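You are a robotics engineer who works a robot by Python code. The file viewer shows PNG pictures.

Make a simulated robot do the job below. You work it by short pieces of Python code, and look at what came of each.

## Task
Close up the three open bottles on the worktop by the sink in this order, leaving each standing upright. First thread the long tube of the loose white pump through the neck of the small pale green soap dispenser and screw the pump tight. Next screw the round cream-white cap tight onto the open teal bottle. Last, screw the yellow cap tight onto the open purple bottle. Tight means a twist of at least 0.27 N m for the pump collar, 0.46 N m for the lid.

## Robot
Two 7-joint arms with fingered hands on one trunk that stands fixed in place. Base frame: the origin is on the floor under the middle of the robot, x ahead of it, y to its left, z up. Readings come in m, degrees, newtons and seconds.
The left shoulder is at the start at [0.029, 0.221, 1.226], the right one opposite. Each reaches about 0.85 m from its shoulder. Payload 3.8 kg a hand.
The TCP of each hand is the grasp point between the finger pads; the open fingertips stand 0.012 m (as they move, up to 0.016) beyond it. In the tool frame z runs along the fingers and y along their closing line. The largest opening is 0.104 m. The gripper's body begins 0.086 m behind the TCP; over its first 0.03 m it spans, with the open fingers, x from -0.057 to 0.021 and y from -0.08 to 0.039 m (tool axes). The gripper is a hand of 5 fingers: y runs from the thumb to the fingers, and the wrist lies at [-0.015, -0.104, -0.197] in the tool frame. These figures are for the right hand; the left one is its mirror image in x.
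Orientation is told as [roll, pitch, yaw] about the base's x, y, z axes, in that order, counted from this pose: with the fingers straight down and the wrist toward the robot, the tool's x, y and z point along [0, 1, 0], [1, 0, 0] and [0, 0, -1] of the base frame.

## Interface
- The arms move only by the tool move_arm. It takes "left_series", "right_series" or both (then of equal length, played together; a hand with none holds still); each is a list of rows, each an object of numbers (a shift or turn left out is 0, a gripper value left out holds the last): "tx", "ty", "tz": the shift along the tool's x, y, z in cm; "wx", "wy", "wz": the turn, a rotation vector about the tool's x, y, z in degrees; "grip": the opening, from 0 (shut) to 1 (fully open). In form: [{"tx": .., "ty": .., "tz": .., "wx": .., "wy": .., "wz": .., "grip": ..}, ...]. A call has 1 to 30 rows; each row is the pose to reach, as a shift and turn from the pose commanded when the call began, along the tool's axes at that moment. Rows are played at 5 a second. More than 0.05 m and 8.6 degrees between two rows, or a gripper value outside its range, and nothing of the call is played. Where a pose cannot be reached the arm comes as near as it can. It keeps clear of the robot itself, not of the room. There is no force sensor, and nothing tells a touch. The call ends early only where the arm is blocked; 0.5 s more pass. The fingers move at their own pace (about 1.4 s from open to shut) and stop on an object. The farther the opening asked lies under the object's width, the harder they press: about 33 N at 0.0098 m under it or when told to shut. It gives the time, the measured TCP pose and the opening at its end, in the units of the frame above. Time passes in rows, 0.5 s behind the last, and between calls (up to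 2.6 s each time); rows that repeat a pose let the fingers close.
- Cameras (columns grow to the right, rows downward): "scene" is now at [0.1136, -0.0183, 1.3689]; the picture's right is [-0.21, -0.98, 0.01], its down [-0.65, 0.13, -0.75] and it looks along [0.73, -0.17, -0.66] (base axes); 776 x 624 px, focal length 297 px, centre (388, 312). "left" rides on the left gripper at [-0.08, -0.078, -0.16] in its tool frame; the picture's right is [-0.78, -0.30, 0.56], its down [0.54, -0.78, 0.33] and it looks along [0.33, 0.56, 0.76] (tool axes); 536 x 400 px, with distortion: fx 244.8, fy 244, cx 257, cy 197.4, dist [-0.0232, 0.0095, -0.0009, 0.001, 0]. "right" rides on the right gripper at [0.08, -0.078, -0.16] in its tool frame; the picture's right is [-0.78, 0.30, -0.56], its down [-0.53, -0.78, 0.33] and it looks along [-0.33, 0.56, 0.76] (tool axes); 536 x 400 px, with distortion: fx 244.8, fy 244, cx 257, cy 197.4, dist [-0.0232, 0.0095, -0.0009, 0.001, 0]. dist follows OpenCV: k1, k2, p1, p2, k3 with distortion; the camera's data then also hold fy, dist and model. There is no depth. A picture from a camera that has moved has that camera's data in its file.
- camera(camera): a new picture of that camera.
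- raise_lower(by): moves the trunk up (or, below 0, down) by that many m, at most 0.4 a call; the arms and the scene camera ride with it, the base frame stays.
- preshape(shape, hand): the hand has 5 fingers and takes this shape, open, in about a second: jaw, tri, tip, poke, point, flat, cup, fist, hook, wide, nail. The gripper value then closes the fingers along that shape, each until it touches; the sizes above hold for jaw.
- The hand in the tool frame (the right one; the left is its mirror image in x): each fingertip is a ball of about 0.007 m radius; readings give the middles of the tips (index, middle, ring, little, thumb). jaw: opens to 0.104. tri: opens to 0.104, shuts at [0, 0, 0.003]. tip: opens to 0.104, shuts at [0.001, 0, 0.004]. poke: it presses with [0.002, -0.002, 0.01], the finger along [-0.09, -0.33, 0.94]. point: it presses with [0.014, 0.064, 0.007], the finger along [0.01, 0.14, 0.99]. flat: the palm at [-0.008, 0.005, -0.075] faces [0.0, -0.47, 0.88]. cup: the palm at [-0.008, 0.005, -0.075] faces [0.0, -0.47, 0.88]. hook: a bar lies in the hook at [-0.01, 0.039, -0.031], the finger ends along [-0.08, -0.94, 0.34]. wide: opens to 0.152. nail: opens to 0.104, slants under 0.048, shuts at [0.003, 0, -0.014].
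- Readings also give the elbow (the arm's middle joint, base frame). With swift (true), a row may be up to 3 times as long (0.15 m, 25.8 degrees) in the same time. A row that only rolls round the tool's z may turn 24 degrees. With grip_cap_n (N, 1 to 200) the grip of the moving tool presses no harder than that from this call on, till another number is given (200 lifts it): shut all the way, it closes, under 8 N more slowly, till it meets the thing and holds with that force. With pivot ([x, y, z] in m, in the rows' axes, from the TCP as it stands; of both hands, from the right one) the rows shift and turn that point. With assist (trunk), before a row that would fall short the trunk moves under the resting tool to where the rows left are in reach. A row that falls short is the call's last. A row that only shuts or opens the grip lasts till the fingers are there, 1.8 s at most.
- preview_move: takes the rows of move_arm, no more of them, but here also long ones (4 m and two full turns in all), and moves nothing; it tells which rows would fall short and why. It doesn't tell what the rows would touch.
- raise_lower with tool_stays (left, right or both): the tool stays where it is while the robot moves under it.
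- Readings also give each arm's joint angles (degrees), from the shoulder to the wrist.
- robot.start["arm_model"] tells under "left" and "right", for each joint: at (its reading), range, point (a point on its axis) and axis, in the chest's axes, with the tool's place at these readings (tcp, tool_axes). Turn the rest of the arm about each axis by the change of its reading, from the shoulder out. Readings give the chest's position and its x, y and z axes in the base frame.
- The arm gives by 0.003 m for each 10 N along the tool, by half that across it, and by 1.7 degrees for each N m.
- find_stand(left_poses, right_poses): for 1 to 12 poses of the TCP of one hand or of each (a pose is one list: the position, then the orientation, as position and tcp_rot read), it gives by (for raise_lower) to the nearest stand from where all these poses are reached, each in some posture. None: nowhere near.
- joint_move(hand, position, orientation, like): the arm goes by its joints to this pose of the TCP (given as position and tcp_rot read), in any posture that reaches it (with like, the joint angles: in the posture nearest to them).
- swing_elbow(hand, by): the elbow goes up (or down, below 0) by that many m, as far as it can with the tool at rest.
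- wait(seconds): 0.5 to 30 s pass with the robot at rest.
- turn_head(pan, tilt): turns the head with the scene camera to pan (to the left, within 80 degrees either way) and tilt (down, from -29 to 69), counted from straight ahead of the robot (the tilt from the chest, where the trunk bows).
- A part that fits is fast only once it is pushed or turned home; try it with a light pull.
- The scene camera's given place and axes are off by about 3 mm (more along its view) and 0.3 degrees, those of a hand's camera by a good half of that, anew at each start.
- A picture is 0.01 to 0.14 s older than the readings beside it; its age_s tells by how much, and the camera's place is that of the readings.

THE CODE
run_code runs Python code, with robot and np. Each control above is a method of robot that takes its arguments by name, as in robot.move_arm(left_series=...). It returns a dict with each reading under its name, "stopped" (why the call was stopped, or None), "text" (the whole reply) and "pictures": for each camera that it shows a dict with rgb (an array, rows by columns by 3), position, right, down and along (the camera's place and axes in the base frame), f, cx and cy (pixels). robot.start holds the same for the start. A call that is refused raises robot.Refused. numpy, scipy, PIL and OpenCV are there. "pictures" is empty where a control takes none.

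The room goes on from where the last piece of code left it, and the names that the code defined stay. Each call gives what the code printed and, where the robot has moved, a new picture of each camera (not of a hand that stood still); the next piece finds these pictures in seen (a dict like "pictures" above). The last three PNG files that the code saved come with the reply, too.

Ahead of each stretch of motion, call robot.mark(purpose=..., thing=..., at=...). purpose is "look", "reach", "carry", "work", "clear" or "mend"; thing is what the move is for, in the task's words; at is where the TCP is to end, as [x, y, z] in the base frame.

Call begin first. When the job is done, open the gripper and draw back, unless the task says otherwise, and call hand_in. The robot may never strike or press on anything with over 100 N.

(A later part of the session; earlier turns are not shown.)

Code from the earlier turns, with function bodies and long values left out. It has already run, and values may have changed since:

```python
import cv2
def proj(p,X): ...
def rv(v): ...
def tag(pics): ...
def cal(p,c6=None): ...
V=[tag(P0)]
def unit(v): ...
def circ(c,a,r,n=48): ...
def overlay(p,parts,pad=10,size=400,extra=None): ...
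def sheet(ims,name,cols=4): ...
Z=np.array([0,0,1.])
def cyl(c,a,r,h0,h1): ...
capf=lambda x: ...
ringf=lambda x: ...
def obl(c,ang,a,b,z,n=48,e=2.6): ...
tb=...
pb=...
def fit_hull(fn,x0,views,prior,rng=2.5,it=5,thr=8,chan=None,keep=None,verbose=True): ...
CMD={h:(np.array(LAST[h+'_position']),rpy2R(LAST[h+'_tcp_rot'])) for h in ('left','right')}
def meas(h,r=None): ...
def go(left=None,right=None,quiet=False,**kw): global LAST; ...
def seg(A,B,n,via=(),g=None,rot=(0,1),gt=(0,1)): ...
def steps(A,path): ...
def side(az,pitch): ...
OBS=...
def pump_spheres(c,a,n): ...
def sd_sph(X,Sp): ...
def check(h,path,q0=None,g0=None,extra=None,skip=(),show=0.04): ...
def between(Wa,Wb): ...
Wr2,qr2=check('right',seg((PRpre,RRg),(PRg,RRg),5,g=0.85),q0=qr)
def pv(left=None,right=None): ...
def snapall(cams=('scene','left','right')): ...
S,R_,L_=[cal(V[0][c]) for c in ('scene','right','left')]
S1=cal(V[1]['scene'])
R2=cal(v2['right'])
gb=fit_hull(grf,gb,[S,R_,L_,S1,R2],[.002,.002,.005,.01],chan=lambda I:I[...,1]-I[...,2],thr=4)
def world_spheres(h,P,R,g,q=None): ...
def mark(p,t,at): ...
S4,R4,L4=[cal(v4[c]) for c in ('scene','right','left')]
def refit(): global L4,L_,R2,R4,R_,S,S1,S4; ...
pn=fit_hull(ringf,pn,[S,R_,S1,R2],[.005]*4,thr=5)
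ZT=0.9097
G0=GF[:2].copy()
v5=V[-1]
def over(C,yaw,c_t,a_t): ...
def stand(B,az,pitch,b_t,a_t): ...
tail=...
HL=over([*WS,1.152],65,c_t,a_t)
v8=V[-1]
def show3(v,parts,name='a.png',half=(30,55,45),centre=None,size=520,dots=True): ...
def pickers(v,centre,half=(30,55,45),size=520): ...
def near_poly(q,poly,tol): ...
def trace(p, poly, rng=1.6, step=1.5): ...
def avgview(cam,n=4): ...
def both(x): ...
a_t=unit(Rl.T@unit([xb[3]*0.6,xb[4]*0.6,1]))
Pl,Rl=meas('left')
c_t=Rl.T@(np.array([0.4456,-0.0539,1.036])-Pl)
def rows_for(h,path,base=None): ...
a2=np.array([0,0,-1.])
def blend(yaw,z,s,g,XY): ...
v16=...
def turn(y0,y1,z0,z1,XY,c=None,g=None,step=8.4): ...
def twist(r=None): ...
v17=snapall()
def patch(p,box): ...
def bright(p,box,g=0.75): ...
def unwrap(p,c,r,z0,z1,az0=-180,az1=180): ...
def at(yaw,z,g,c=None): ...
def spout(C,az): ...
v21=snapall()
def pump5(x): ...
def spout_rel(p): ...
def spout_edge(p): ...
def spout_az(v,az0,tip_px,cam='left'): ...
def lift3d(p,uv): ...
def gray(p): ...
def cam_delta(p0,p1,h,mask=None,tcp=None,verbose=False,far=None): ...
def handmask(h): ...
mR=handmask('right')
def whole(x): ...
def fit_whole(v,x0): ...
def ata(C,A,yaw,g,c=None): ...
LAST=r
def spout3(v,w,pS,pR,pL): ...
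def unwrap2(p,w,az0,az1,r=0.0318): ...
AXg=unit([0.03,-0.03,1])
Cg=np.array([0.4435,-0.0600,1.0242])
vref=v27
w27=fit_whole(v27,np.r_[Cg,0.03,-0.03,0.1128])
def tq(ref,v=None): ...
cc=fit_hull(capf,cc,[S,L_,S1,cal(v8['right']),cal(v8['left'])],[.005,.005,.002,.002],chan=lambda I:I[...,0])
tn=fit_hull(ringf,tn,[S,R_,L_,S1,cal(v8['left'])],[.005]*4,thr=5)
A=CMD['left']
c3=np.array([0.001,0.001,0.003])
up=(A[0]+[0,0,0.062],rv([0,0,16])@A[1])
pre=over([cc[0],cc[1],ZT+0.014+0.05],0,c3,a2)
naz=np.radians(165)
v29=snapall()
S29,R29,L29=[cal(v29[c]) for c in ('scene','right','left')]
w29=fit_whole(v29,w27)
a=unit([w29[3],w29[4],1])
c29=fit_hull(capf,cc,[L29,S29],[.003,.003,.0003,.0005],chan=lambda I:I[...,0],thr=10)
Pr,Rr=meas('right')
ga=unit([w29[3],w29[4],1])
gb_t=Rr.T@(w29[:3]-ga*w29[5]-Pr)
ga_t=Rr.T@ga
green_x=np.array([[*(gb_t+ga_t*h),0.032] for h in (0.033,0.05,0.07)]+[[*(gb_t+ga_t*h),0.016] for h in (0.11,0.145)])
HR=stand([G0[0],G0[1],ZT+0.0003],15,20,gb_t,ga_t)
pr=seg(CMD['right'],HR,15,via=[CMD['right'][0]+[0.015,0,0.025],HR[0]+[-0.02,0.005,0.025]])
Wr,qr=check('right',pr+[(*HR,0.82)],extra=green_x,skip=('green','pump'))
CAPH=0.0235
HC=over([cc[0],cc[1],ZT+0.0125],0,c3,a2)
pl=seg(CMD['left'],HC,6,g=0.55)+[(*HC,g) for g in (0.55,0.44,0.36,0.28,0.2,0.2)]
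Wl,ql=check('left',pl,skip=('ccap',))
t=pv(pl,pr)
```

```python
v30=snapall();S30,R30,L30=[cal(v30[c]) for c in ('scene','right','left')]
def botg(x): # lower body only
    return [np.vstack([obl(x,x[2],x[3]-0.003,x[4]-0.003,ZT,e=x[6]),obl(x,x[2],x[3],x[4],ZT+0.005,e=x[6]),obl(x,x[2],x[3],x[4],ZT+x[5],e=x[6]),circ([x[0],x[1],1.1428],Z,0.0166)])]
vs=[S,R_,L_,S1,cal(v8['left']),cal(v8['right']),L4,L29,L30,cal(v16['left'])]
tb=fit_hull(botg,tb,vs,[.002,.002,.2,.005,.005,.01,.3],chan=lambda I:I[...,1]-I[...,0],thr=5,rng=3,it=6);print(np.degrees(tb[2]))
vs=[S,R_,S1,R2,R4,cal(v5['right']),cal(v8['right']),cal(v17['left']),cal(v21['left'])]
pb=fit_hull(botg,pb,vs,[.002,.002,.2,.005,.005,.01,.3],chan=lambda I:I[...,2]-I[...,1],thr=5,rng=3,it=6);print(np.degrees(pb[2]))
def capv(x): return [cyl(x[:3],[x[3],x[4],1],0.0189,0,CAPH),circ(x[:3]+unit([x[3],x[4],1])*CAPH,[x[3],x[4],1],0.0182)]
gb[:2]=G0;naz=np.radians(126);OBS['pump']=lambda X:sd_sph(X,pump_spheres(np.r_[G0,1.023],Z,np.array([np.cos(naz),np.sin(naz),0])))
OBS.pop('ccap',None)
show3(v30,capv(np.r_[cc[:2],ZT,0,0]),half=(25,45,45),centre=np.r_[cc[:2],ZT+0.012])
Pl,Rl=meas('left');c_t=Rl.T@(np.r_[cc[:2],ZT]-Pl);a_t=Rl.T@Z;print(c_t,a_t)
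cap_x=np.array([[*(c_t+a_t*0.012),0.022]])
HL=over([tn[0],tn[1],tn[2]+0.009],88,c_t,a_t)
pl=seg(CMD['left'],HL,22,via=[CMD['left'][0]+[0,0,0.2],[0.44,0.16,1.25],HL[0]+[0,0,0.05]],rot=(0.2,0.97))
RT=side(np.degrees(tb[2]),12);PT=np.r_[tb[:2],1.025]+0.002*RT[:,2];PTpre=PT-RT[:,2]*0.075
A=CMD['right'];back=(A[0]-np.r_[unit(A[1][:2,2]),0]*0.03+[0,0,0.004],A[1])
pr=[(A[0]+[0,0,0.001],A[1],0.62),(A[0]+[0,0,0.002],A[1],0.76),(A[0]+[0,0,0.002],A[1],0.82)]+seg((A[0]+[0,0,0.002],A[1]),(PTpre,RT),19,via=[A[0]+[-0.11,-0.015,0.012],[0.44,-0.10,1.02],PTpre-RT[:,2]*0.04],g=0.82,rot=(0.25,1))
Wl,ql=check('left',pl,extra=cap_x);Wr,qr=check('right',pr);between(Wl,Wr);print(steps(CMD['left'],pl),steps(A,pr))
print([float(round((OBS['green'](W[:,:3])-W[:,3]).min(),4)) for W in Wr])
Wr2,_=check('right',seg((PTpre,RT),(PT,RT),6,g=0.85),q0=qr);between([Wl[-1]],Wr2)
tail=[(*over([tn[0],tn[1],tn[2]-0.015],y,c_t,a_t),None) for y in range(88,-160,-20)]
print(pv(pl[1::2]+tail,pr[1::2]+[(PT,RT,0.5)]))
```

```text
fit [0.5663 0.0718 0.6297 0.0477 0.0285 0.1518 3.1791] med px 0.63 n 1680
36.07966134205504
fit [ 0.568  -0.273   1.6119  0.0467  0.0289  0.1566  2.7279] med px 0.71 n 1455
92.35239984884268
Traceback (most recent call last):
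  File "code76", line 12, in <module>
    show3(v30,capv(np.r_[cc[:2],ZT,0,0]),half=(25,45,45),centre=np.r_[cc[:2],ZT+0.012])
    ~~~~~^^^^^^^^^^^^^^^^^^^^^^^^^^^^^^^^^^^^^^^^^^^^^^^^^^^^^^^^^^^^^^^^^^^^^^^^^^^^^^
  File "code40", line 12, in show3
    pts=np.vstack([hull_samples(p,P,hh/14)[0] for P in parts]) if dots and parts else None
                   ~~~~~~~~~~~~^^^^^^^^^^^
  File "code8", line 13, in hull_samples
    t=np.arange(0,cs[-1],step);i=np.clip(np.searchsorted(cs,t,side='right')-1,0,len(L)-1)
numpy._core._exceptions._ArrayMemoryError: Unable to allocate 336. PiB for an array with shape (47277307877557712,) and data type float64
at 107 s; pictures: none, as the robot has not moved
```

```python
tb[:2]=(tb[:2]+tn[:2])/2;tb[2]=np.radians(36.5);pb[:2]=(pb[:2]+pn[:2])/2;pb[2]=np.radians(94)
overlay(L30,capv(np.r_[cc[:2],ZT,0,0]),size=600,pad=20).save('a.png')
Pl,Rl=meas('left');c_t=Rl.T@(np.r_[cc[:2],ZT]-Pl);a_t=Rl.T@Z;print(c_t,a_t)
cap_x=np.array([[*(c_t+a_t*0.012),0.022]])
HL=over([tn[0],tn[1],tn[2]+0.009],88,c_t,a_t)
pl=seg(CMD['left'],HL,22,via=[CMD['left'][0]+[0,0,0.2],[0.44,0.16,1.25],HL[0]+[0,0,0.05]],rot=(0.2,0.97))
RT=side(np.degrees(tb[2]),12);PT=np.r_[tb[:2],1.025]+0.002*RT[:,2];PTpre=PT-RT[:,2]*0.075
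A=CMD['right']
pr=[(A[0]+[0,0,0.001],A[1],0.62),(A[0]+[0,0,0.002],A[1],0.76),(A[0]+[0,0,0.002],A[1],0.82)]+seg((A[0]+[0,0,0.002],A[1]),(PTpre,RT),19,via=[A[0]+[-0.11,-0.015,0.012],[0.44,-0.10,1.02],PTpre-RT[:,2]*0.04],g=0.82,rot=(0.25,1))
Wl,ql=check('left',pl,extra=cap_x);Wr,qr=check('right',pr);between(Wl,Wr);print(steps(CMD['left'],pl),steps(A,pr))
print([float(round((OBS['green'](W[:,:3])-W[:,3]).min(),4)) for W in Wr])
Wr2,_=check('right',seg((PTpre,RT),(PT,RT),6,g=0.85),q0=qr);between([Wl[-1]],Wr2)
tail=[(*over([tn[0],tn[1],tn[2]-0.015],y,c_t,a_t),None) for y in range(88,-160,-20)]
print(pv(pl[1::2]+tail,pr[1::2]+[(PT,RT,0.5)]))
```

```text
[0.0006 0.0025 0.016 ] [ 0.      0.0017 -1.    ]
left ik worst 0.0000 q [ 102.   -3. -108.   44.   84. -110.  129.] {'table': (0.0098, 0, 76), 'teal': (-0.0051, 21, 76)}
right ik worst 0.0000 q [  4.   6. -44. 101. 119.  49. -29.] {'table': (0.0155, 0, 35), 'teal': (0.0315, 21, 8), 'purple': (0.0111, 2, 31), 'green': (-0.0017, 0, 43), 'pump': (0.0271, 0, 43)}
hand-hand 0.0872 0
(np.float64(0.0287), np.float64(6.5)) (np.float64(0.0179), np.float64(2.2))
[-0.0017, 0.0044, 0.0069, 0.0102, 0.01, 0.0127, 0.0188, 0.0267, 0.0344, 0.0406, 0.0461, 0.0516, 0.0575, 0.0628, 0.0681, 0.0741, 0.0798, 0.0843, 0.087, 0.0877, 0.0868, 0.0858]
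right ik worst 0.0000 q [ 16.  -3. -44.  82. 116.  47. -22.] {'teal': (0.0101, 5, 41)}
hand-hand 0.1009 5
['left hand would fall short: row 23, 24 (row 23: the arm is stretched; short by 0.002 m and 12.0 degrees; no clear posture reaches the last pose from here; it does with the tool turned by [-9.0, -29.0, 0.0] degrees about the base axes; with assist the robot looks for a place from which the rows are in reach)']
at 107 s; pictures: scene, a.png
```

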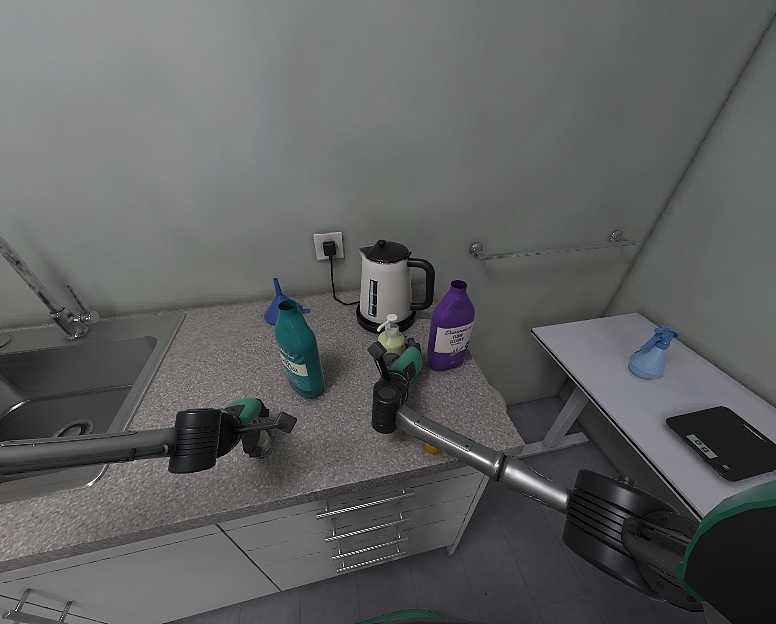

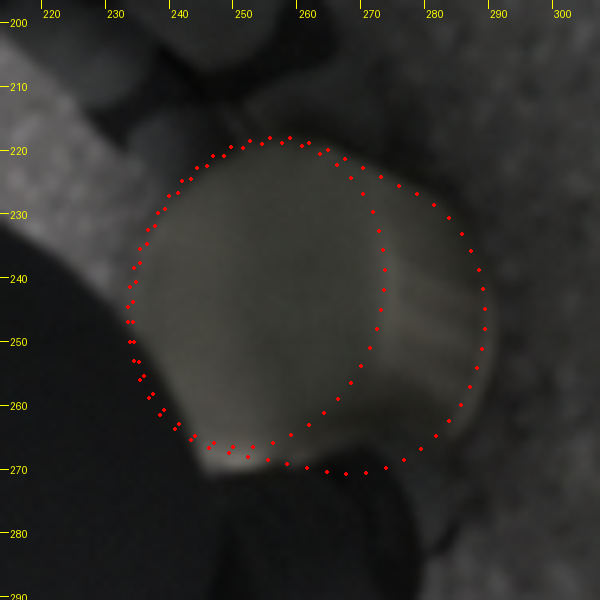

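```python
t=pv(pl,pr);print(t)
if t==['every row is in reach']:
    mark('carry','round cream-white cap',HL[0]);r=go(pl,pr);print(r['left_fingertips'])
```

```text
['every row is in reach']
t 111.9 stopped None
left [0.5669 0.0693 1.1707] [-0.2, -0.4, 88.0] open 0.0298 err mm [-0.5  0.9  2.8] deg [ 0.29 -0.21 -0.  ] q [101.7, -2.7, -106.0, 45.2, 81.3, -111.6, 129.2]
right [0.5087 0.0284 1.0403] [77.8, 0.0, -53.5] open 0.0878 err mm [-0.5 -0.5  0.1] deg [-0.12  0.16  0.  ] q [21.1, 18.7, -62.3, 101.3, 129.6, 64.9, -16.7]
[[-0.0095, 0.021, 0.0039], [0.0108, 0.0221, 0.0032], [0.0259, -0.0046, -0.0657], [0.0369, -0.006, -0.071], [0.0003, -0.0233, 0.0032]]
at 112 s; pictures: scene, right, left
```

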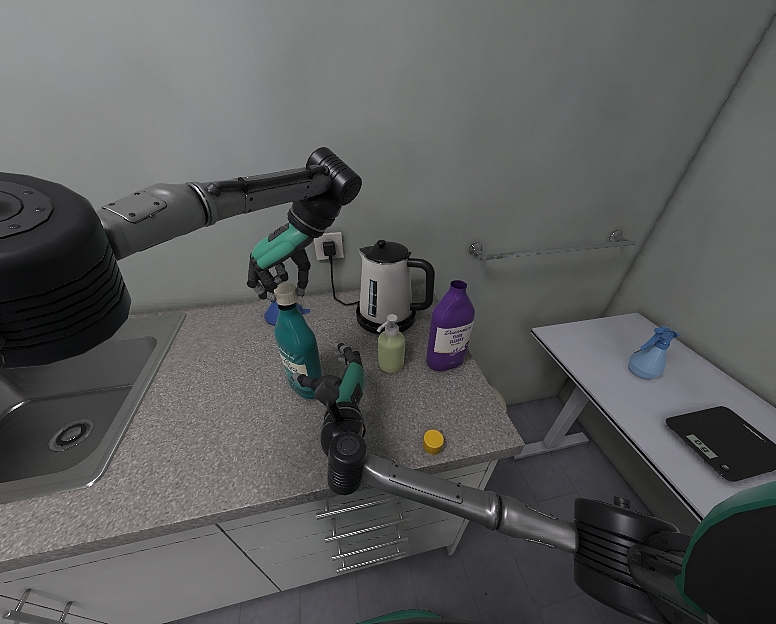

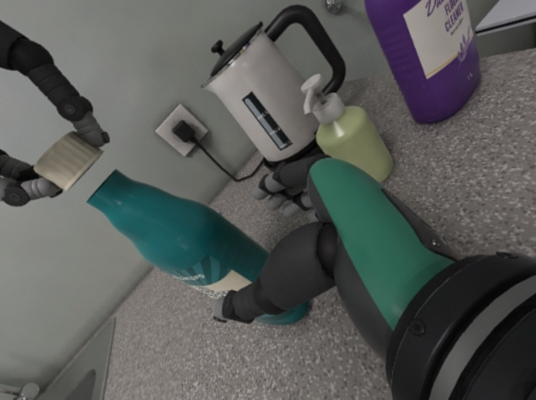

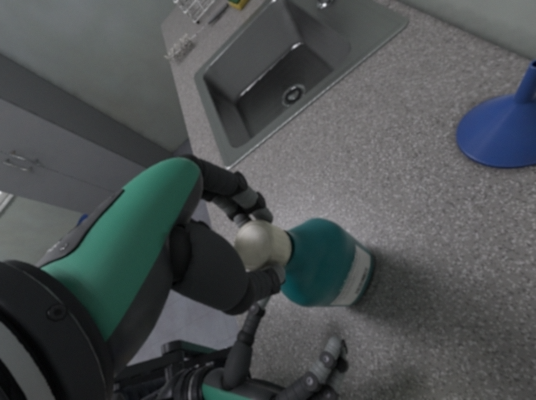

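```python
V.append(tag(seen));v31=V[-1];S31,R31,L31=[cal(v31[c]) for c in ('scene','right','left')]
def pred_cap():
    Pl,Rl=meas('left');a=Rl@a_t;return np.r_[Pl+Rl@c_t,a[:2]/a[2]]
n31=fit_hull(ringf,tn,[R31],[.001,.003,.002,.0002],thr=5)
show3(v31,capv(pred_cap())+ringf(tn),half=(22,55,45),centre=tn[:3]+[0,0,0.012])
pr=seg(CMD['right'],(PT,RT),6,g=0.85)+[(PT,RT,g) for g in (0.72,0.62,0.54,0.47,0.38,0.38)]
mark('reach','teal bottle',PT);r=go(right=pr);print(r['right_fingertips'])
v32=snapall();show3(v32,capv(pred_cap())+ringf(tn),'b.png',half=(22,70,45),centre=tn[:3]+[0,0,0.012])
```

```text
fit [0.5676 0.0705 1.1438 0.0162] med px 0.60 n 58
t 116.8 stopped None
left [0.5667 0.0692 1.1706] [-0.2, -0.4, 88.0] open 0.0286 err mm [-0.7  0.8  2.7] deg [ 0.29 -0.21 -0.  ] q [101.7, -2.7, -106.0, 45.2, 81.3, -111.6, 129.2]
right [0.5679 0.0734 1.0262] [77.9, -0.2, -53.5] open 0.0481 err mm [-0.3  0.9  1.6] deg [-0.22 -0.04 -0.  ] q [29.0, 7.2, -62.4, 81.6, 129.1, 59.8, -12.7]
[[0.0053, 0.0339, 0.0038], [-0.0109, 0.0354, 0.0027], [-0.0278, 0.0345, -0.0002], [-0.0419, 0.0339, -0.0119], [0.0004, -0.0346, 0.0028]]
at 117 s; pictures: scene, right, a.png, b.png
```

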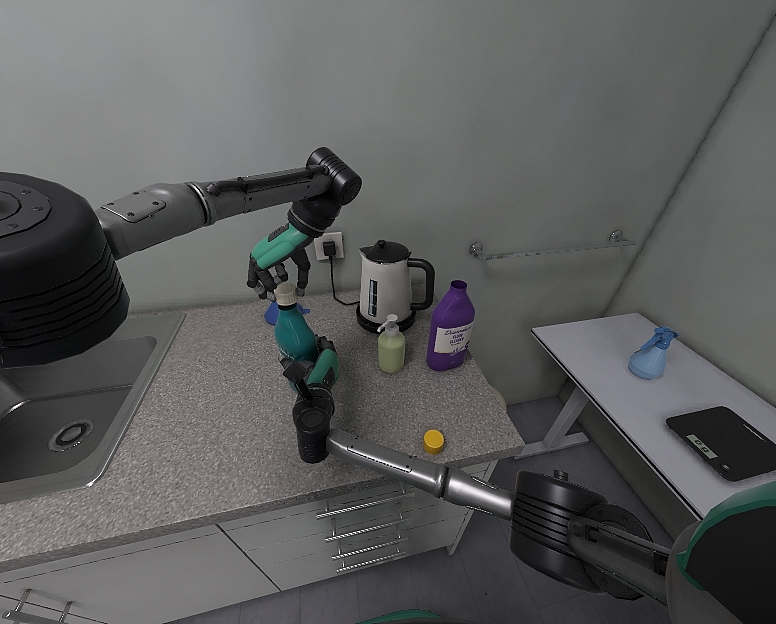

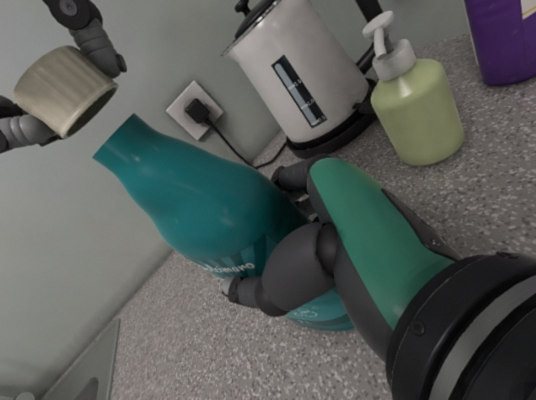

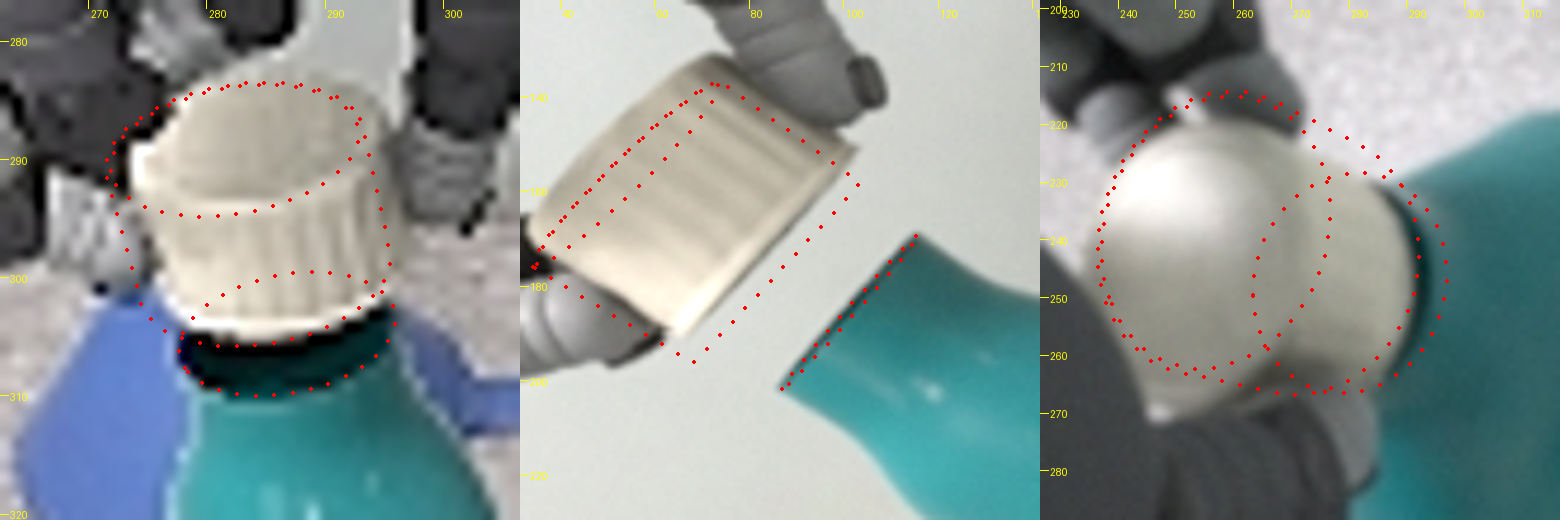

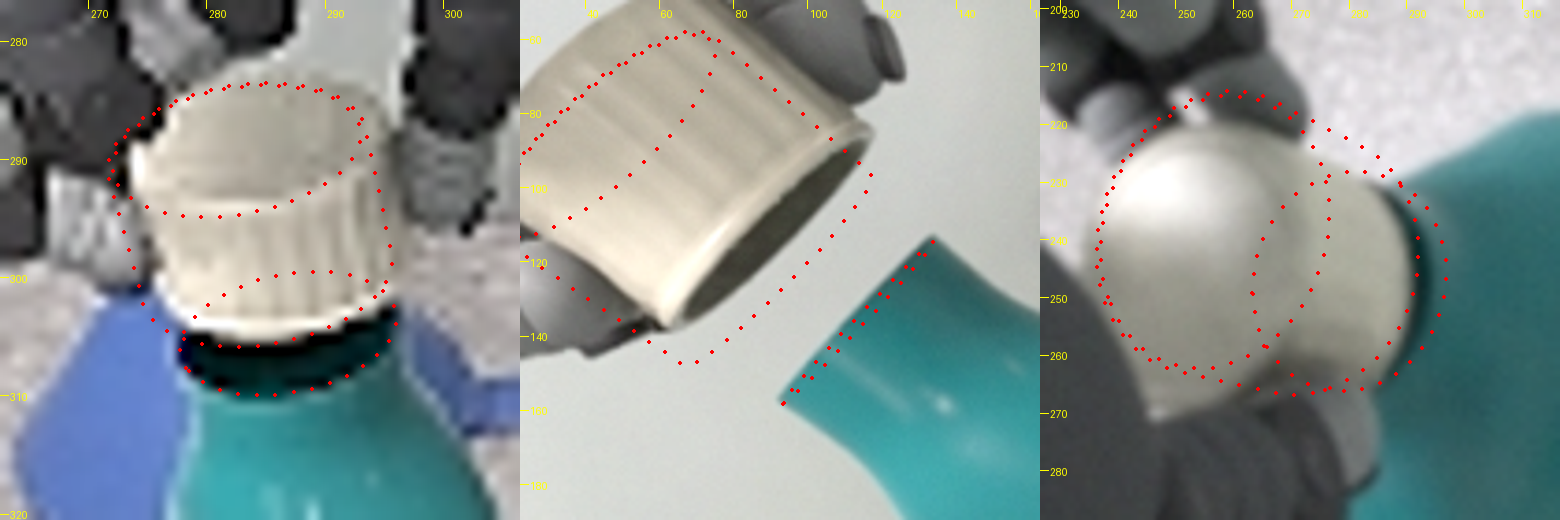

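```python
S32,R32,L32=[cal(v32[c]) for c in ('scene','right','left')]
def capm(x):
    b=np.array(x[:3]);a=unit([x[3],x[4],1]);return [np.vstack([circ(b,a,x[5]),circ(b+a*0.0015,a,x[5]),circ(b+a*(x[7]-0.002),a,x[6]),circ(b+a*x[7],a,x[6]-0.002)])]
def keepcap(vs):
    def k(vi,j,q,n):
        I=vs[vi]['rgb'].astype(float);H,W=I.shape[:2];a=np.clip(np.round(q-n*2).astype(int),0,[W-1,H-1]);p=I[a[:,1],a[:,0]];return (p[:,0]-p[:,2])/np.maximum(p[:,0],1)>0.05
    return k
vs=[S32,R32,L32,R31];x=np.r_[pred_cap()+[0.0005,-0.0025,0.002,0,0],0.0192,0.0182,0.0238]
CM=fit_hull(capm,x,vs,[.004,.004,.004,.06,.06,.0006,.0006,.001],thr=7,rng=3.5,it=7,keep=keepcap(vs))
def neckm(x): return [cyl(x[:3],Z,x[3],-0.008,0)]
def keepneck(vs,x):
    def k(vi,j,q,n):
        if vs[vi]['cam']=='right': 
            d=unit(proj(vs[vi],np.array(x[:3])-Z*0.01)[0]-proj(vs[vi],x[:3])[0]);return n@d<0.35
        return np.zeros(len(q),bool)
    return k
vs=[R32,R31];nk=fit_hull(neckm,tn,vs,[.002,.002,.002,.0002],thr=7,rng=3,keep=keepneck(vs,tn))
def keepring(vs,cm):
    def k(vi,j,q,n):
        hl=cv2.convexHull(proj(vs[vi],capm(cm)[0]).astype(np.float32));return np.array([cv2.pointPolygonTest(hl,(float(a),float(b)),True)<-1.5 for a,b in q])
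    return k
vs=[S32,R32,L32];nk2=fit_hull(ringf,nk,vs,[.002,.002,.002,.0002],thr=5,rng=2,keep=keepring(vs,CM))
show3(v32,capm(CM)+ringf(nk2),'a.png',half=(22,85,45),centre=tn[:3]+[0,0,0.016])
```

```text
fit [ 0.5639  0.0676  1.1578 -0.0216 -0.0176  0.0195  0.0189  0.0241] med px 0.45 n 438
fit [0.5637 0.0701 1.1435 0.0165] med px 0.06 n 110
fit [0.5652 0.0712 1.1437 0.0162] med px 0.28 n 117
at 117 s; pictures: a.png
```

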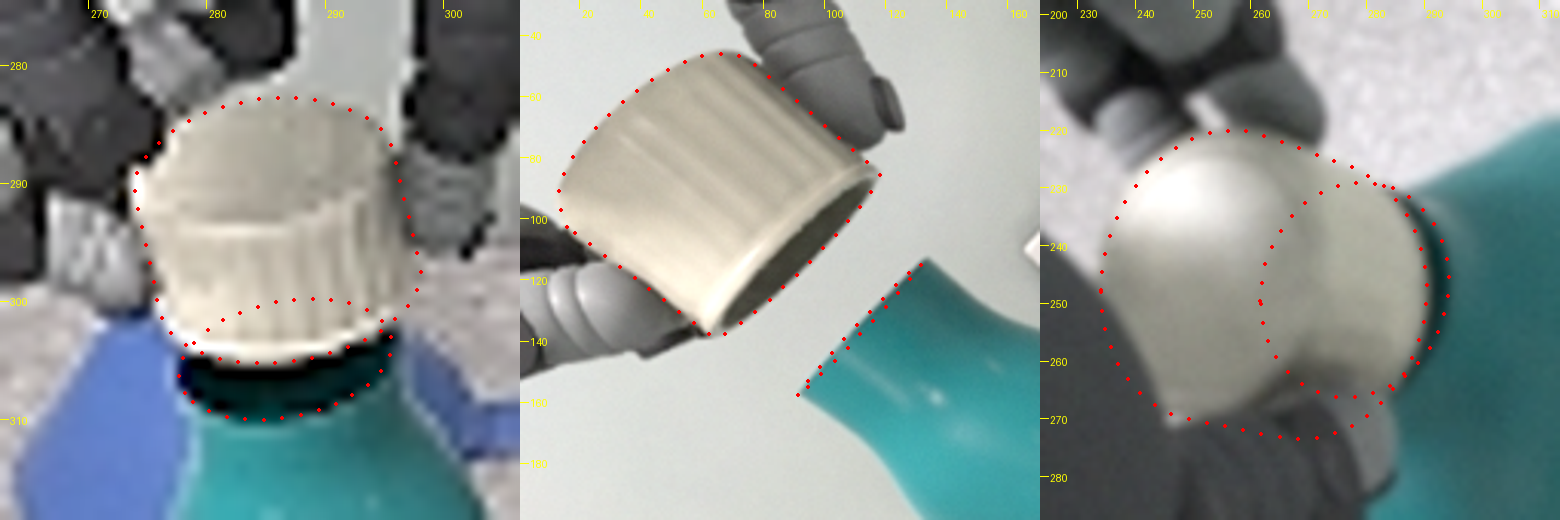

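```python
def inhand_cmd(x):
    P,R=CMD['left'];return R.T@(np.array(x[:3])-P),R.T@unit([x[3],x[4],1])
c_t,a_t=inhand_cmd(CM);print(c_t,a_t);NK=nk2[:3].copy()
pl=[(*over(NK+[0,0,h],88,c_t,a_t),None) for h in (0.011,0.006,0.003)]
mark('carry','round cream-white cap',pl[-1][0]);r=go(pl)
def cap_neck(v,xc,xn,cams=('scene','right','left'),keepf=keepcap,chan=None):
    vs=[cal(v[c]) for c in cams]
    cm=fit_hull(capm,np.r_[xc[:5],CM[5:]],vs,[.003,.003,.003,.05,.05,.0002,.0002,.0003],thr=7,rng=3,it=6,keep=keepf(vs),chan=chan)
    return cm
v33=snapall();C33=cap_neck(v33,np.r_[NK+[0,0,0.003],0,0],NK)
R33=cal(v33['right']);nk33=fit_hull(neckm,nk2,[R33],[.001,.001,.001,.0002],thr=7,rng=2,keep=keepneck([R33],nk2));print('cap-neck',C33[:3]-NK,C33[:3]-nk33[:3])
show3(v33,capm(C33)+ringf(nk2),'a.png',half=(22,70,45),centre=tn[:3]+[0,0,0.008])
```

```text
[ 0.0035 -0.001   0.0101] [ 0.021  -0.0166 -0.9996]
t 118.0 stopped None
left [0.5671 0.0715 1.1681] [0.7, 0.9, 88.2] open 0.0301 err mm [-1.9 -0.7 11.4] deg [ 0.04 -0.5   0.2 ] q [100.0, -2.2, -102.7, 43.9, 78.6, -112.3, 127.8]
right [0.5674 0.0735 1.0263] [78.0, -0.2, -53.4] open 0.0477 err mm [-0.8  1.   1.7] deg [-0.16 -0.12  0.1 ] q [29.1, 7.0, -62.4, 81.3, 129.1, 59.9, -12.7]
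fit [0.5628 0.0672 1.1477 0.1078 0.056  0.0192 0.0194 0.0241] med px 0.53 n 136
fit [0.5643 0.0707 1.1437 0.0166] med px 0.04 n 63
cap-neck [-0.0025 -0.004   0.004 ] [-0.0016 -0.0035  0.0039]
at 118 s; pictures: scene, a.png
```

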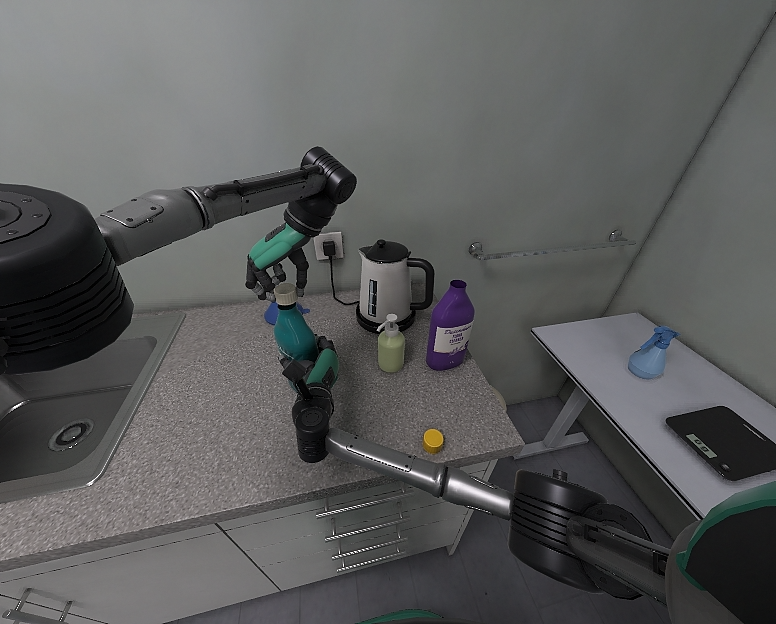

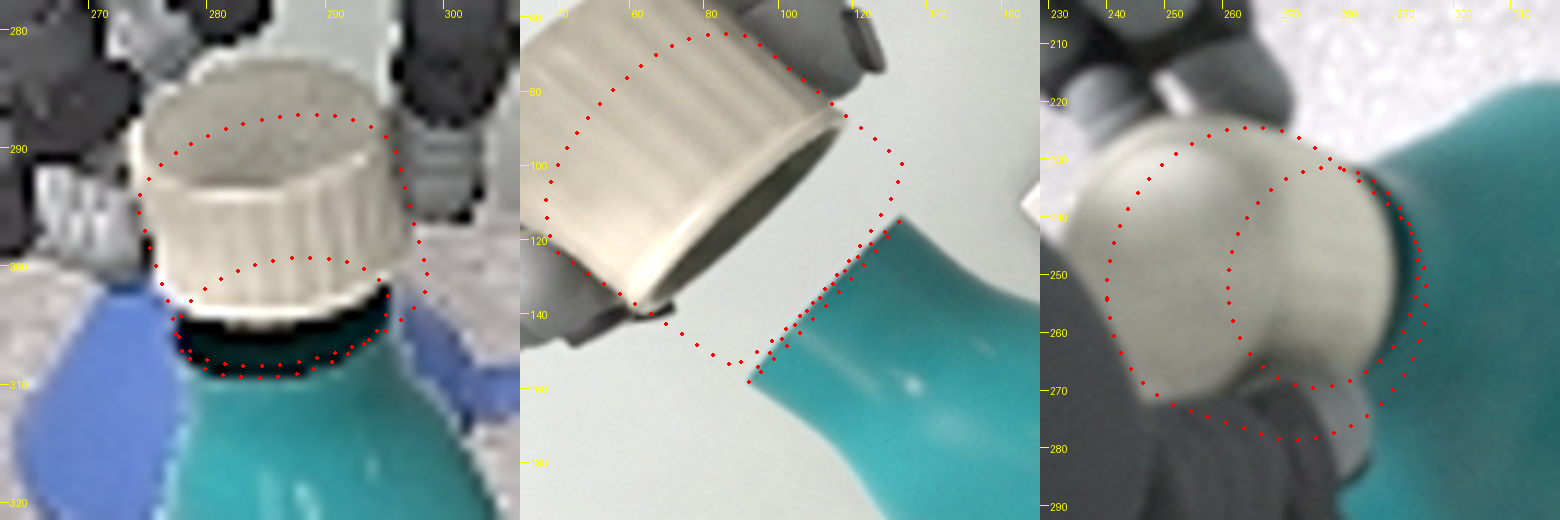

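```python
Pl,Rl=meas('left',r);C33=cap_neck(v33,CM,NK)
c_t=Rl.T@(C33[:3]-Pl);print(c_t,Rl.T@unit([C33[3],C33[4],1]))
c_t=np.array([0.0028,-0.0008,0.0150])
pl=[(*over(NK+[0,0,h],88,c_t,a_t),None) for h in (0.011,0.018)]
print(pl[-1][0]-CMD['left'][0])
mark('mend','round cream-white cap',pl[-1][0]);r=go(pl);print(r['left_fingertips'])
v34=snapall();C34=cap_neck(v34,np.r_[NK+[0,0,0.018],0,0],NK);print('cap-neck',C34[:3]-NK)
show3(v34,capm(C34)+ringf(nk2),'a.png',half=(22,90,45),centre=tn[:3]+[0,0,0.018])
```

```text
fit [ 0.5649  0.0686  1.1576 -0.0397 -0.0403  0.019   0.0193  0.0244] med px 0.39 n 312
[ 0.002  -0.0028  0.0105] [ 0.0505 -0.0571 -0.9971]
[-0.0006 -0.0001  0.0199]
t 118.9 stopped None
left [0.5676 0.0719 1.1763] [1.1, 1.1, 88.2] open 0.0284 err mm [-0.8 -0.2 -0.3] deg [-0.15 -0.1   0.19] q [100.7, -2.1, -102.0, 43.8, 78.7, -113.3, 127.0]
right [0.5669 0.0731 1.0252] [77.9, -0.1, -53.4] open 0.0477 err mm [-1.3  0.6  0.6] deg [-0.14  0.02  0.1 ] q [29.0, 7.3, -62.3, 81.9, 129.3, 60.0, -12.9]
[[-0.0079, 0.02, 0.0026], [0.0093, 0.0222, 0.0042], [0.0254, -0.0038, -0.0656], [0.0377, -0.0058, -0.0712], [-0.0003, -0.025, 0.0033]]
fit [ 0.5643  0.0714  1.1627 -0.0325  0.0092  0.0195  0.0189  0.0241] med px 0.37 n 302
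cap-neck [-0.0009  0.0002  0.0191]
at 119 s; pictures: scene, left, a.png
```

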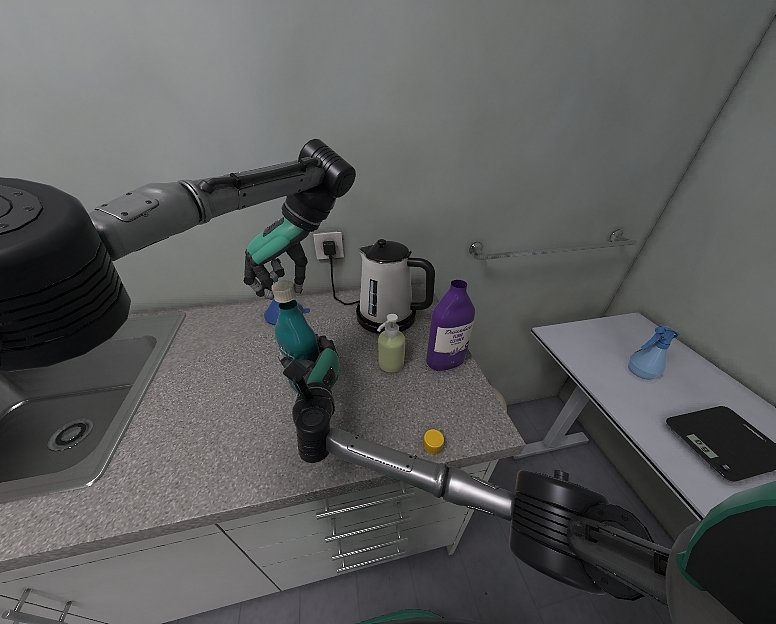

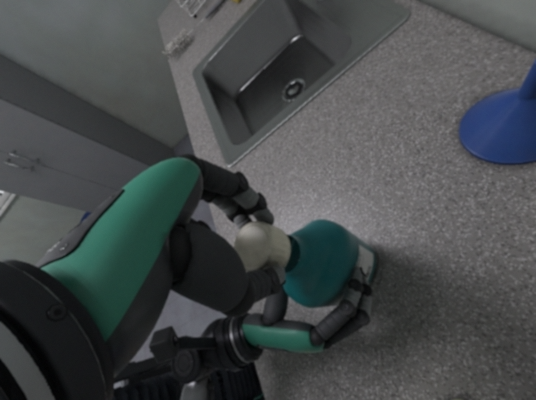

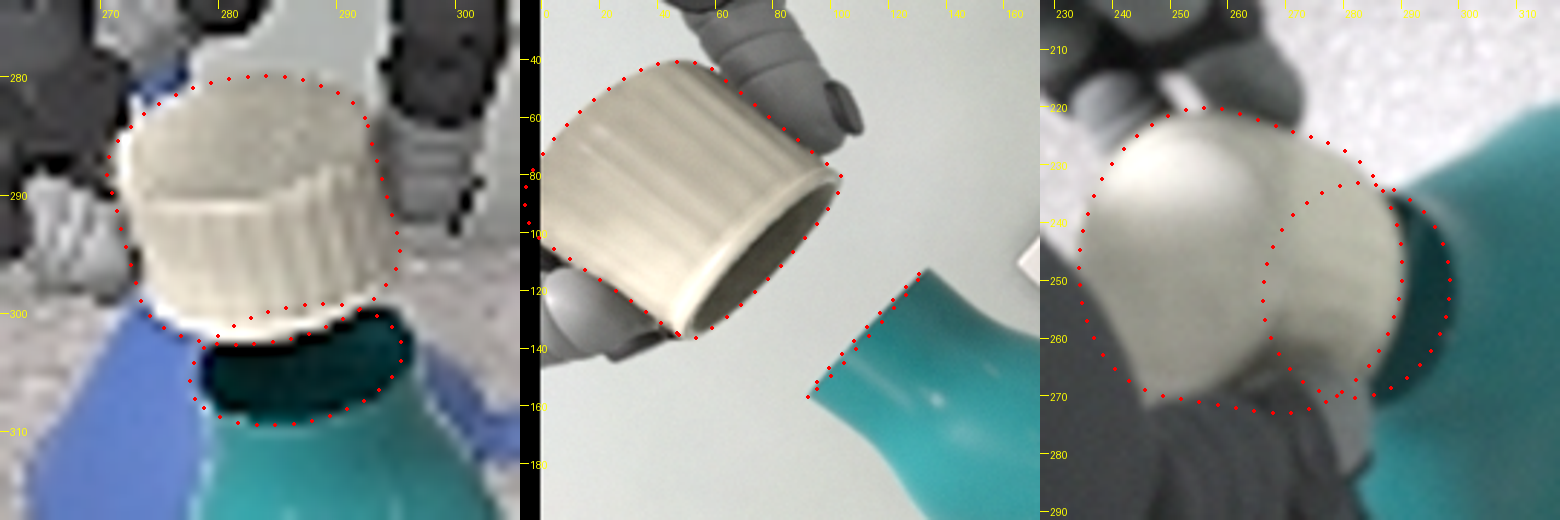

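```python
vs=[cal(v34[c]) for c in ('scene','right','left')];nk34=fit_hull(ringf,nk2,vs,[.002,.002,.002,.0002],thr=5,rng=2,keep=keepring(vs,C34))
NK=(nk34[:3]+nk2[:3])/2
x=C34.copy();x[3:5]*=0.7;c_t,a_t=inhand_cmd(x);print(c_t,a_t,NK)
pl=[(*over(NK+[0,0,h],88,c_t,a_t),None) for h in (0.0175,0.015,0.0125,0.010,0.008)]
mark('work','round cream-white cap',pl[-1][0]);r=go(pl);print(r['left_fingertips'])
v35=snapall();h=0.008+(meas('left')[0]-CMD['left'][0])[2]*1.3
C35=cap_neck(v35,np.r_[NK+[0,0,h],0,0],NK);print('cap-neck',C35[:3]-NK)
show3(v35,capm(C35)+ringf(nk2),'a.png',half=(22,90,45),centre=tn[:3]+[0,0,0.018])
```

```text
fit [0.5657 0.0694 1.1437 0.0163] med px 0.37 n 130
[ 0.0038 -0.0007  0.014 ] [ 0.0439 -0.011  -0.999 ] [0.5655 0.0703 1.1437]
t 120.3 stopped None
left [0.5695 0.0708 1.1664] [2.3, 0.9, 88.2] open 0.0295 err mm [-0.4 -0.1  0.9] deg [-0.28 -0.21  0.19] q [99.3, -3.8, -102.3, 40.4, 78.2, -112.9, 125.2]
right [0.5668 0.0732 1.0252] [77.9, -0.1, -53.4] open 0.0477 err mm [-1.4  0.7  0.6] deg [-0.14  0.02  0.1 ] q [29.0, 7.3, -62.3, 81.9, 129.3, 60.0, -12.9]
[[-0.0079, 0.02, 0.0026], [0.0099, 0.0215, 0.0034], [0.0258, -0.0041, -0.0659], [0.0374, -0.0052, -0.0712], [-0.0003, -0.025, 0.0033]]
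fit [0.5658 0.0704 1.1526 0.0003 0.0092 0.0197 0.0188 0.0242] med px 0.28 n 315
cap-neck [0.0003 0.0001 0.0089]
at 120 s; pictures: scene, left, a.png
```

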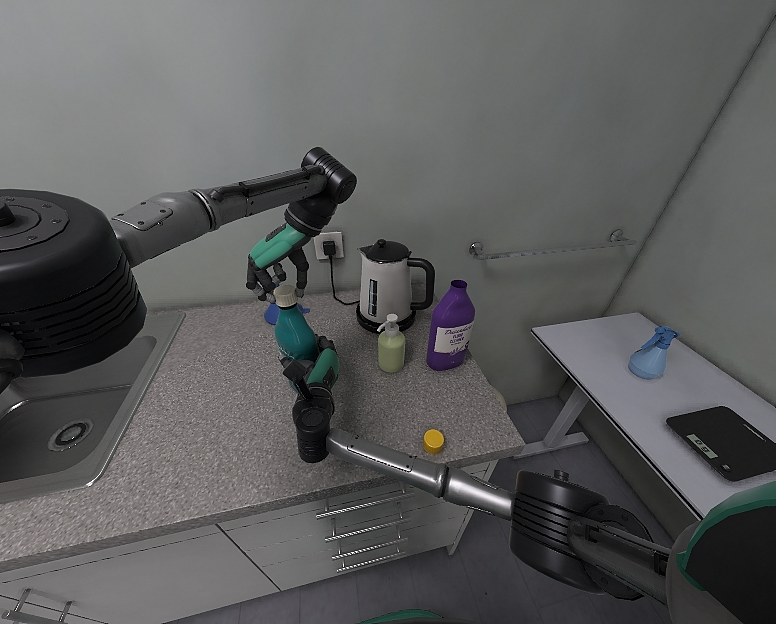

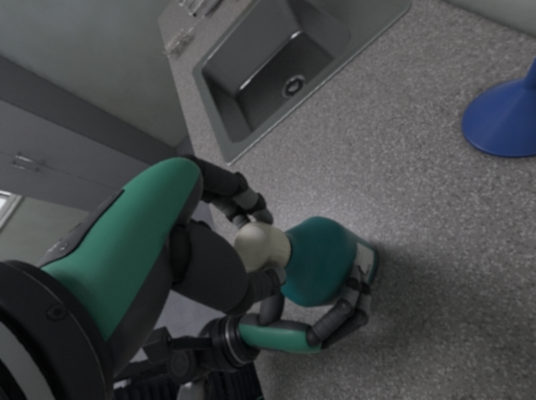

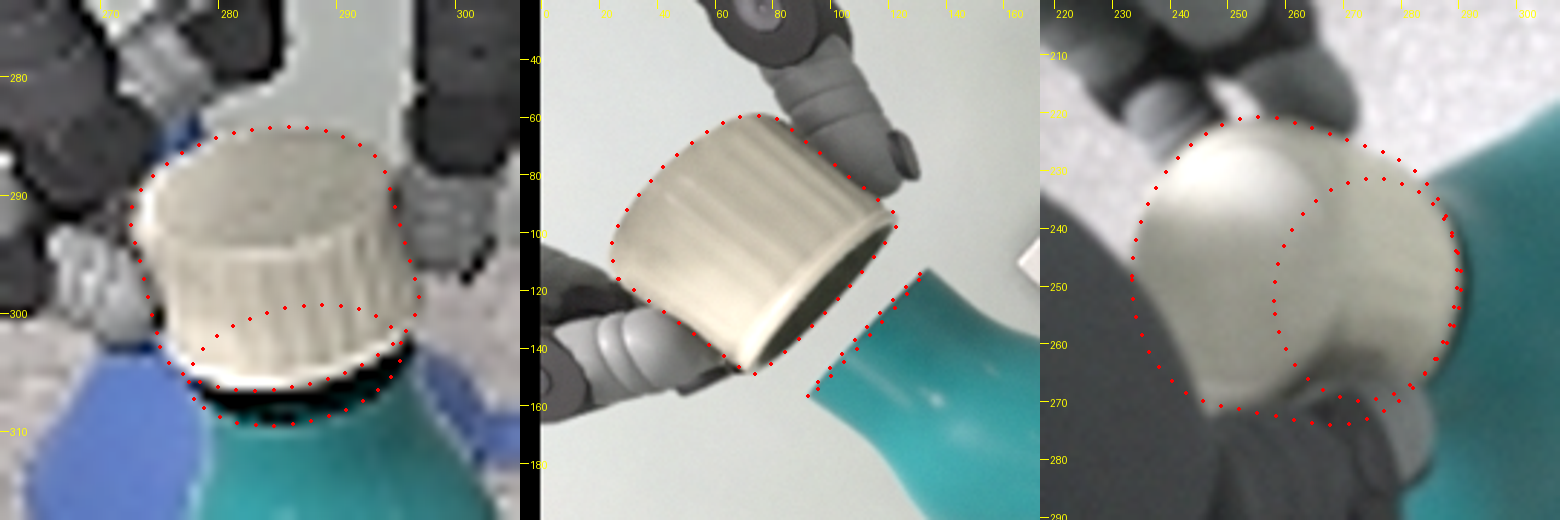

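```python
pl=[(*over(NK+[0,0,h],88,c_t,a_t),None) for h in (0.005,0.0025,0.001)]
mark('work','round cream-white cap',pl[-1][0]);r=go(pl)
v36=snapall();h=0.001+(meas('left')[0]-CMD['left'][0])[2]*1.3
C36=cap_neck(v36,np.r_[NK+[0,0,h],0,0],NK);print('cap-neck',C36[:3]-NK)
show3(v36,capm(C36)+ringf(nk2),'a.png',half=(22,90,45),centre=tn[:3]+[0,0,0.018])
```

```text
t 121.2 stopped None
left [0.5688 0.0715 1.1578] [2.3, 0.9, 88.2] open 0.0297 err mm [-1.1  0.6 -0.7] deg [-0.28 -0.21  0.19] q [98.6, -3.6, -102.4, 40.8, 77.9, -112.5, 125.7]
right [0.5668 0.0732 1.0252] [77.9, -0.1, -53.4] open 0.0482 err mm [-1.4  0.7  0.6] deg [-0.14  0.02  0.1 ] q [29.0, 7.2, -62.3, 81.9, 129.3, 60.0, -12.9]
fit [ 0.567   0.0707  1.1459 -0.0138 -0.0008  0.0196  0.0187  0.0247] med px 0.33 n 287
cap-neck [0.0015 0.0004 0.0022]
at 121 s; pictures: scene, left, a.png
```

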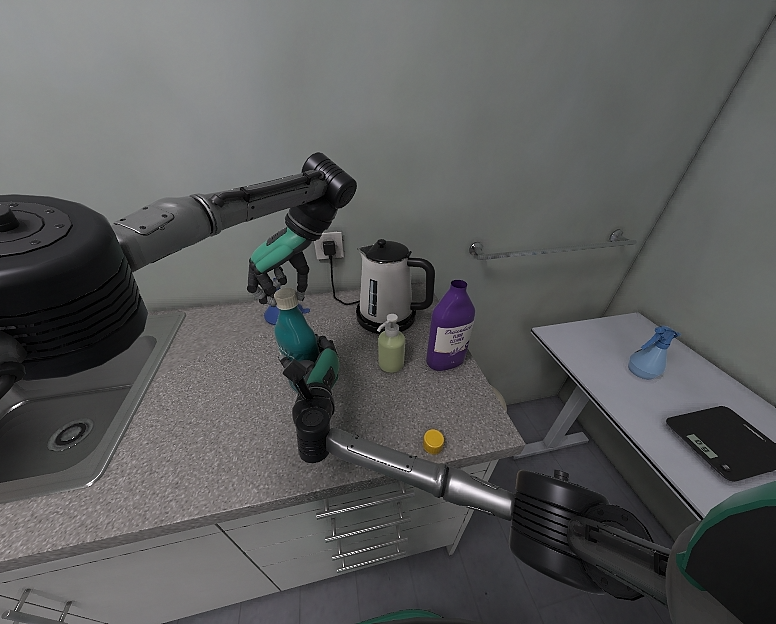

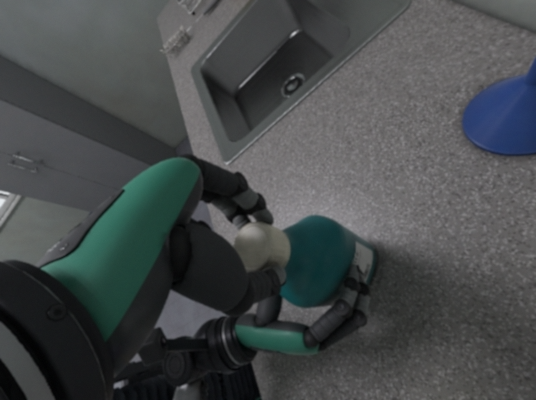

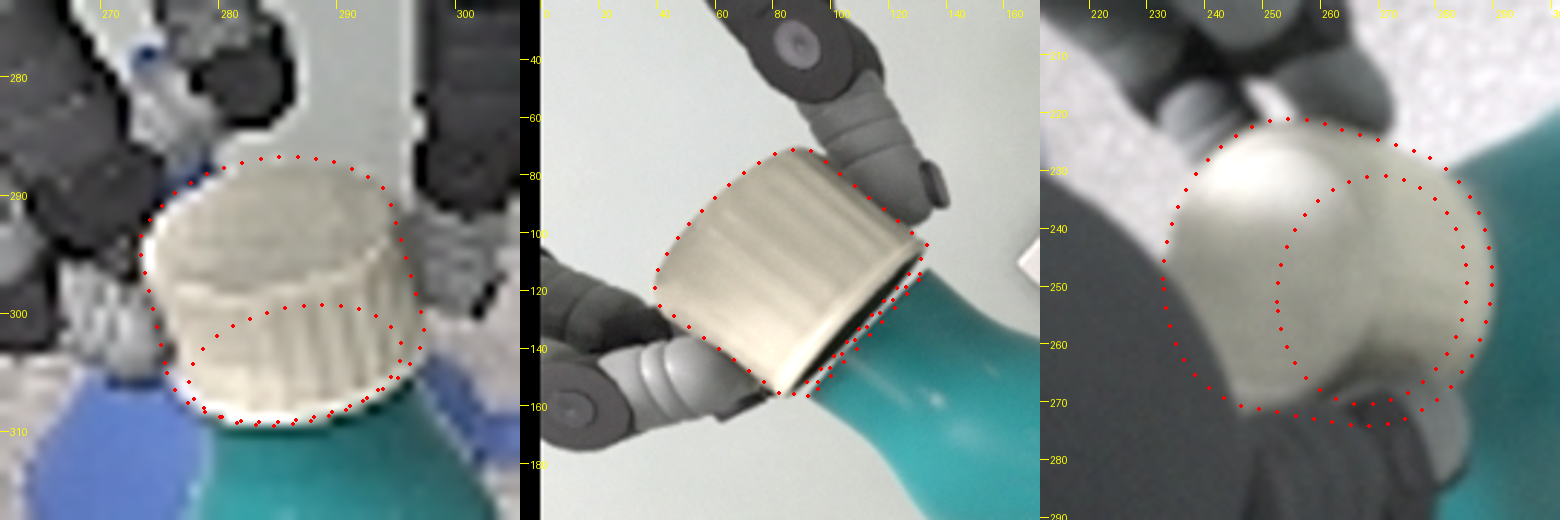

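```python
pl=[(*over(NK+[0,0,h],88,c_t,a_t),None) for h in (-0.002,-0.004,-0.0055)]
mark('work','round cream-white cap',pl[-1][0]);r=go(pl)
v37=snapall();h=-0.0045+(meas('left')[0]-CMD['left'][0])[2]*1.4
C37=cap_neck(v37,np.r_[NK+[0,0,h],0,0],NK);print('cap-neck',C37[:3]-NK)
show3(v37,capm(C37)+ringf(nk2),'a.png',half=(22,90,45),centre=tn[:3]+[0,0,0.012])
```

```text
t 122.1 stopped None
left [0.5693 0.0717 1.1542] [2.2, 0.8, 88.3] open 0.0294 err mm [-0.6  0.8  2.2] deg [-0.18 -0.31  0.29] q [98.0, -3.6, -102.4, 40.9, 77.5, -112.1, 126.1]
right [0.567  0.0732 1.0252] [77.9, -0.2, -53.4] open 0.0481 err mm [-1.2  0.7  0.6] deg [-0.22 -0.04  0.1 ] q [29.0, 7.3, -62.3, 81.8, 129.3, 59.9, -12.9]
fit [ 0.5667  0.0711  1.1404  0.0004 -0.0182  0.0195  0.0189  0.0242] med px 0.59 n 296
cap-neck [ 0.0013  0.0009 -0.0033]
at 122 s; pictures: scene, left, a.png
```

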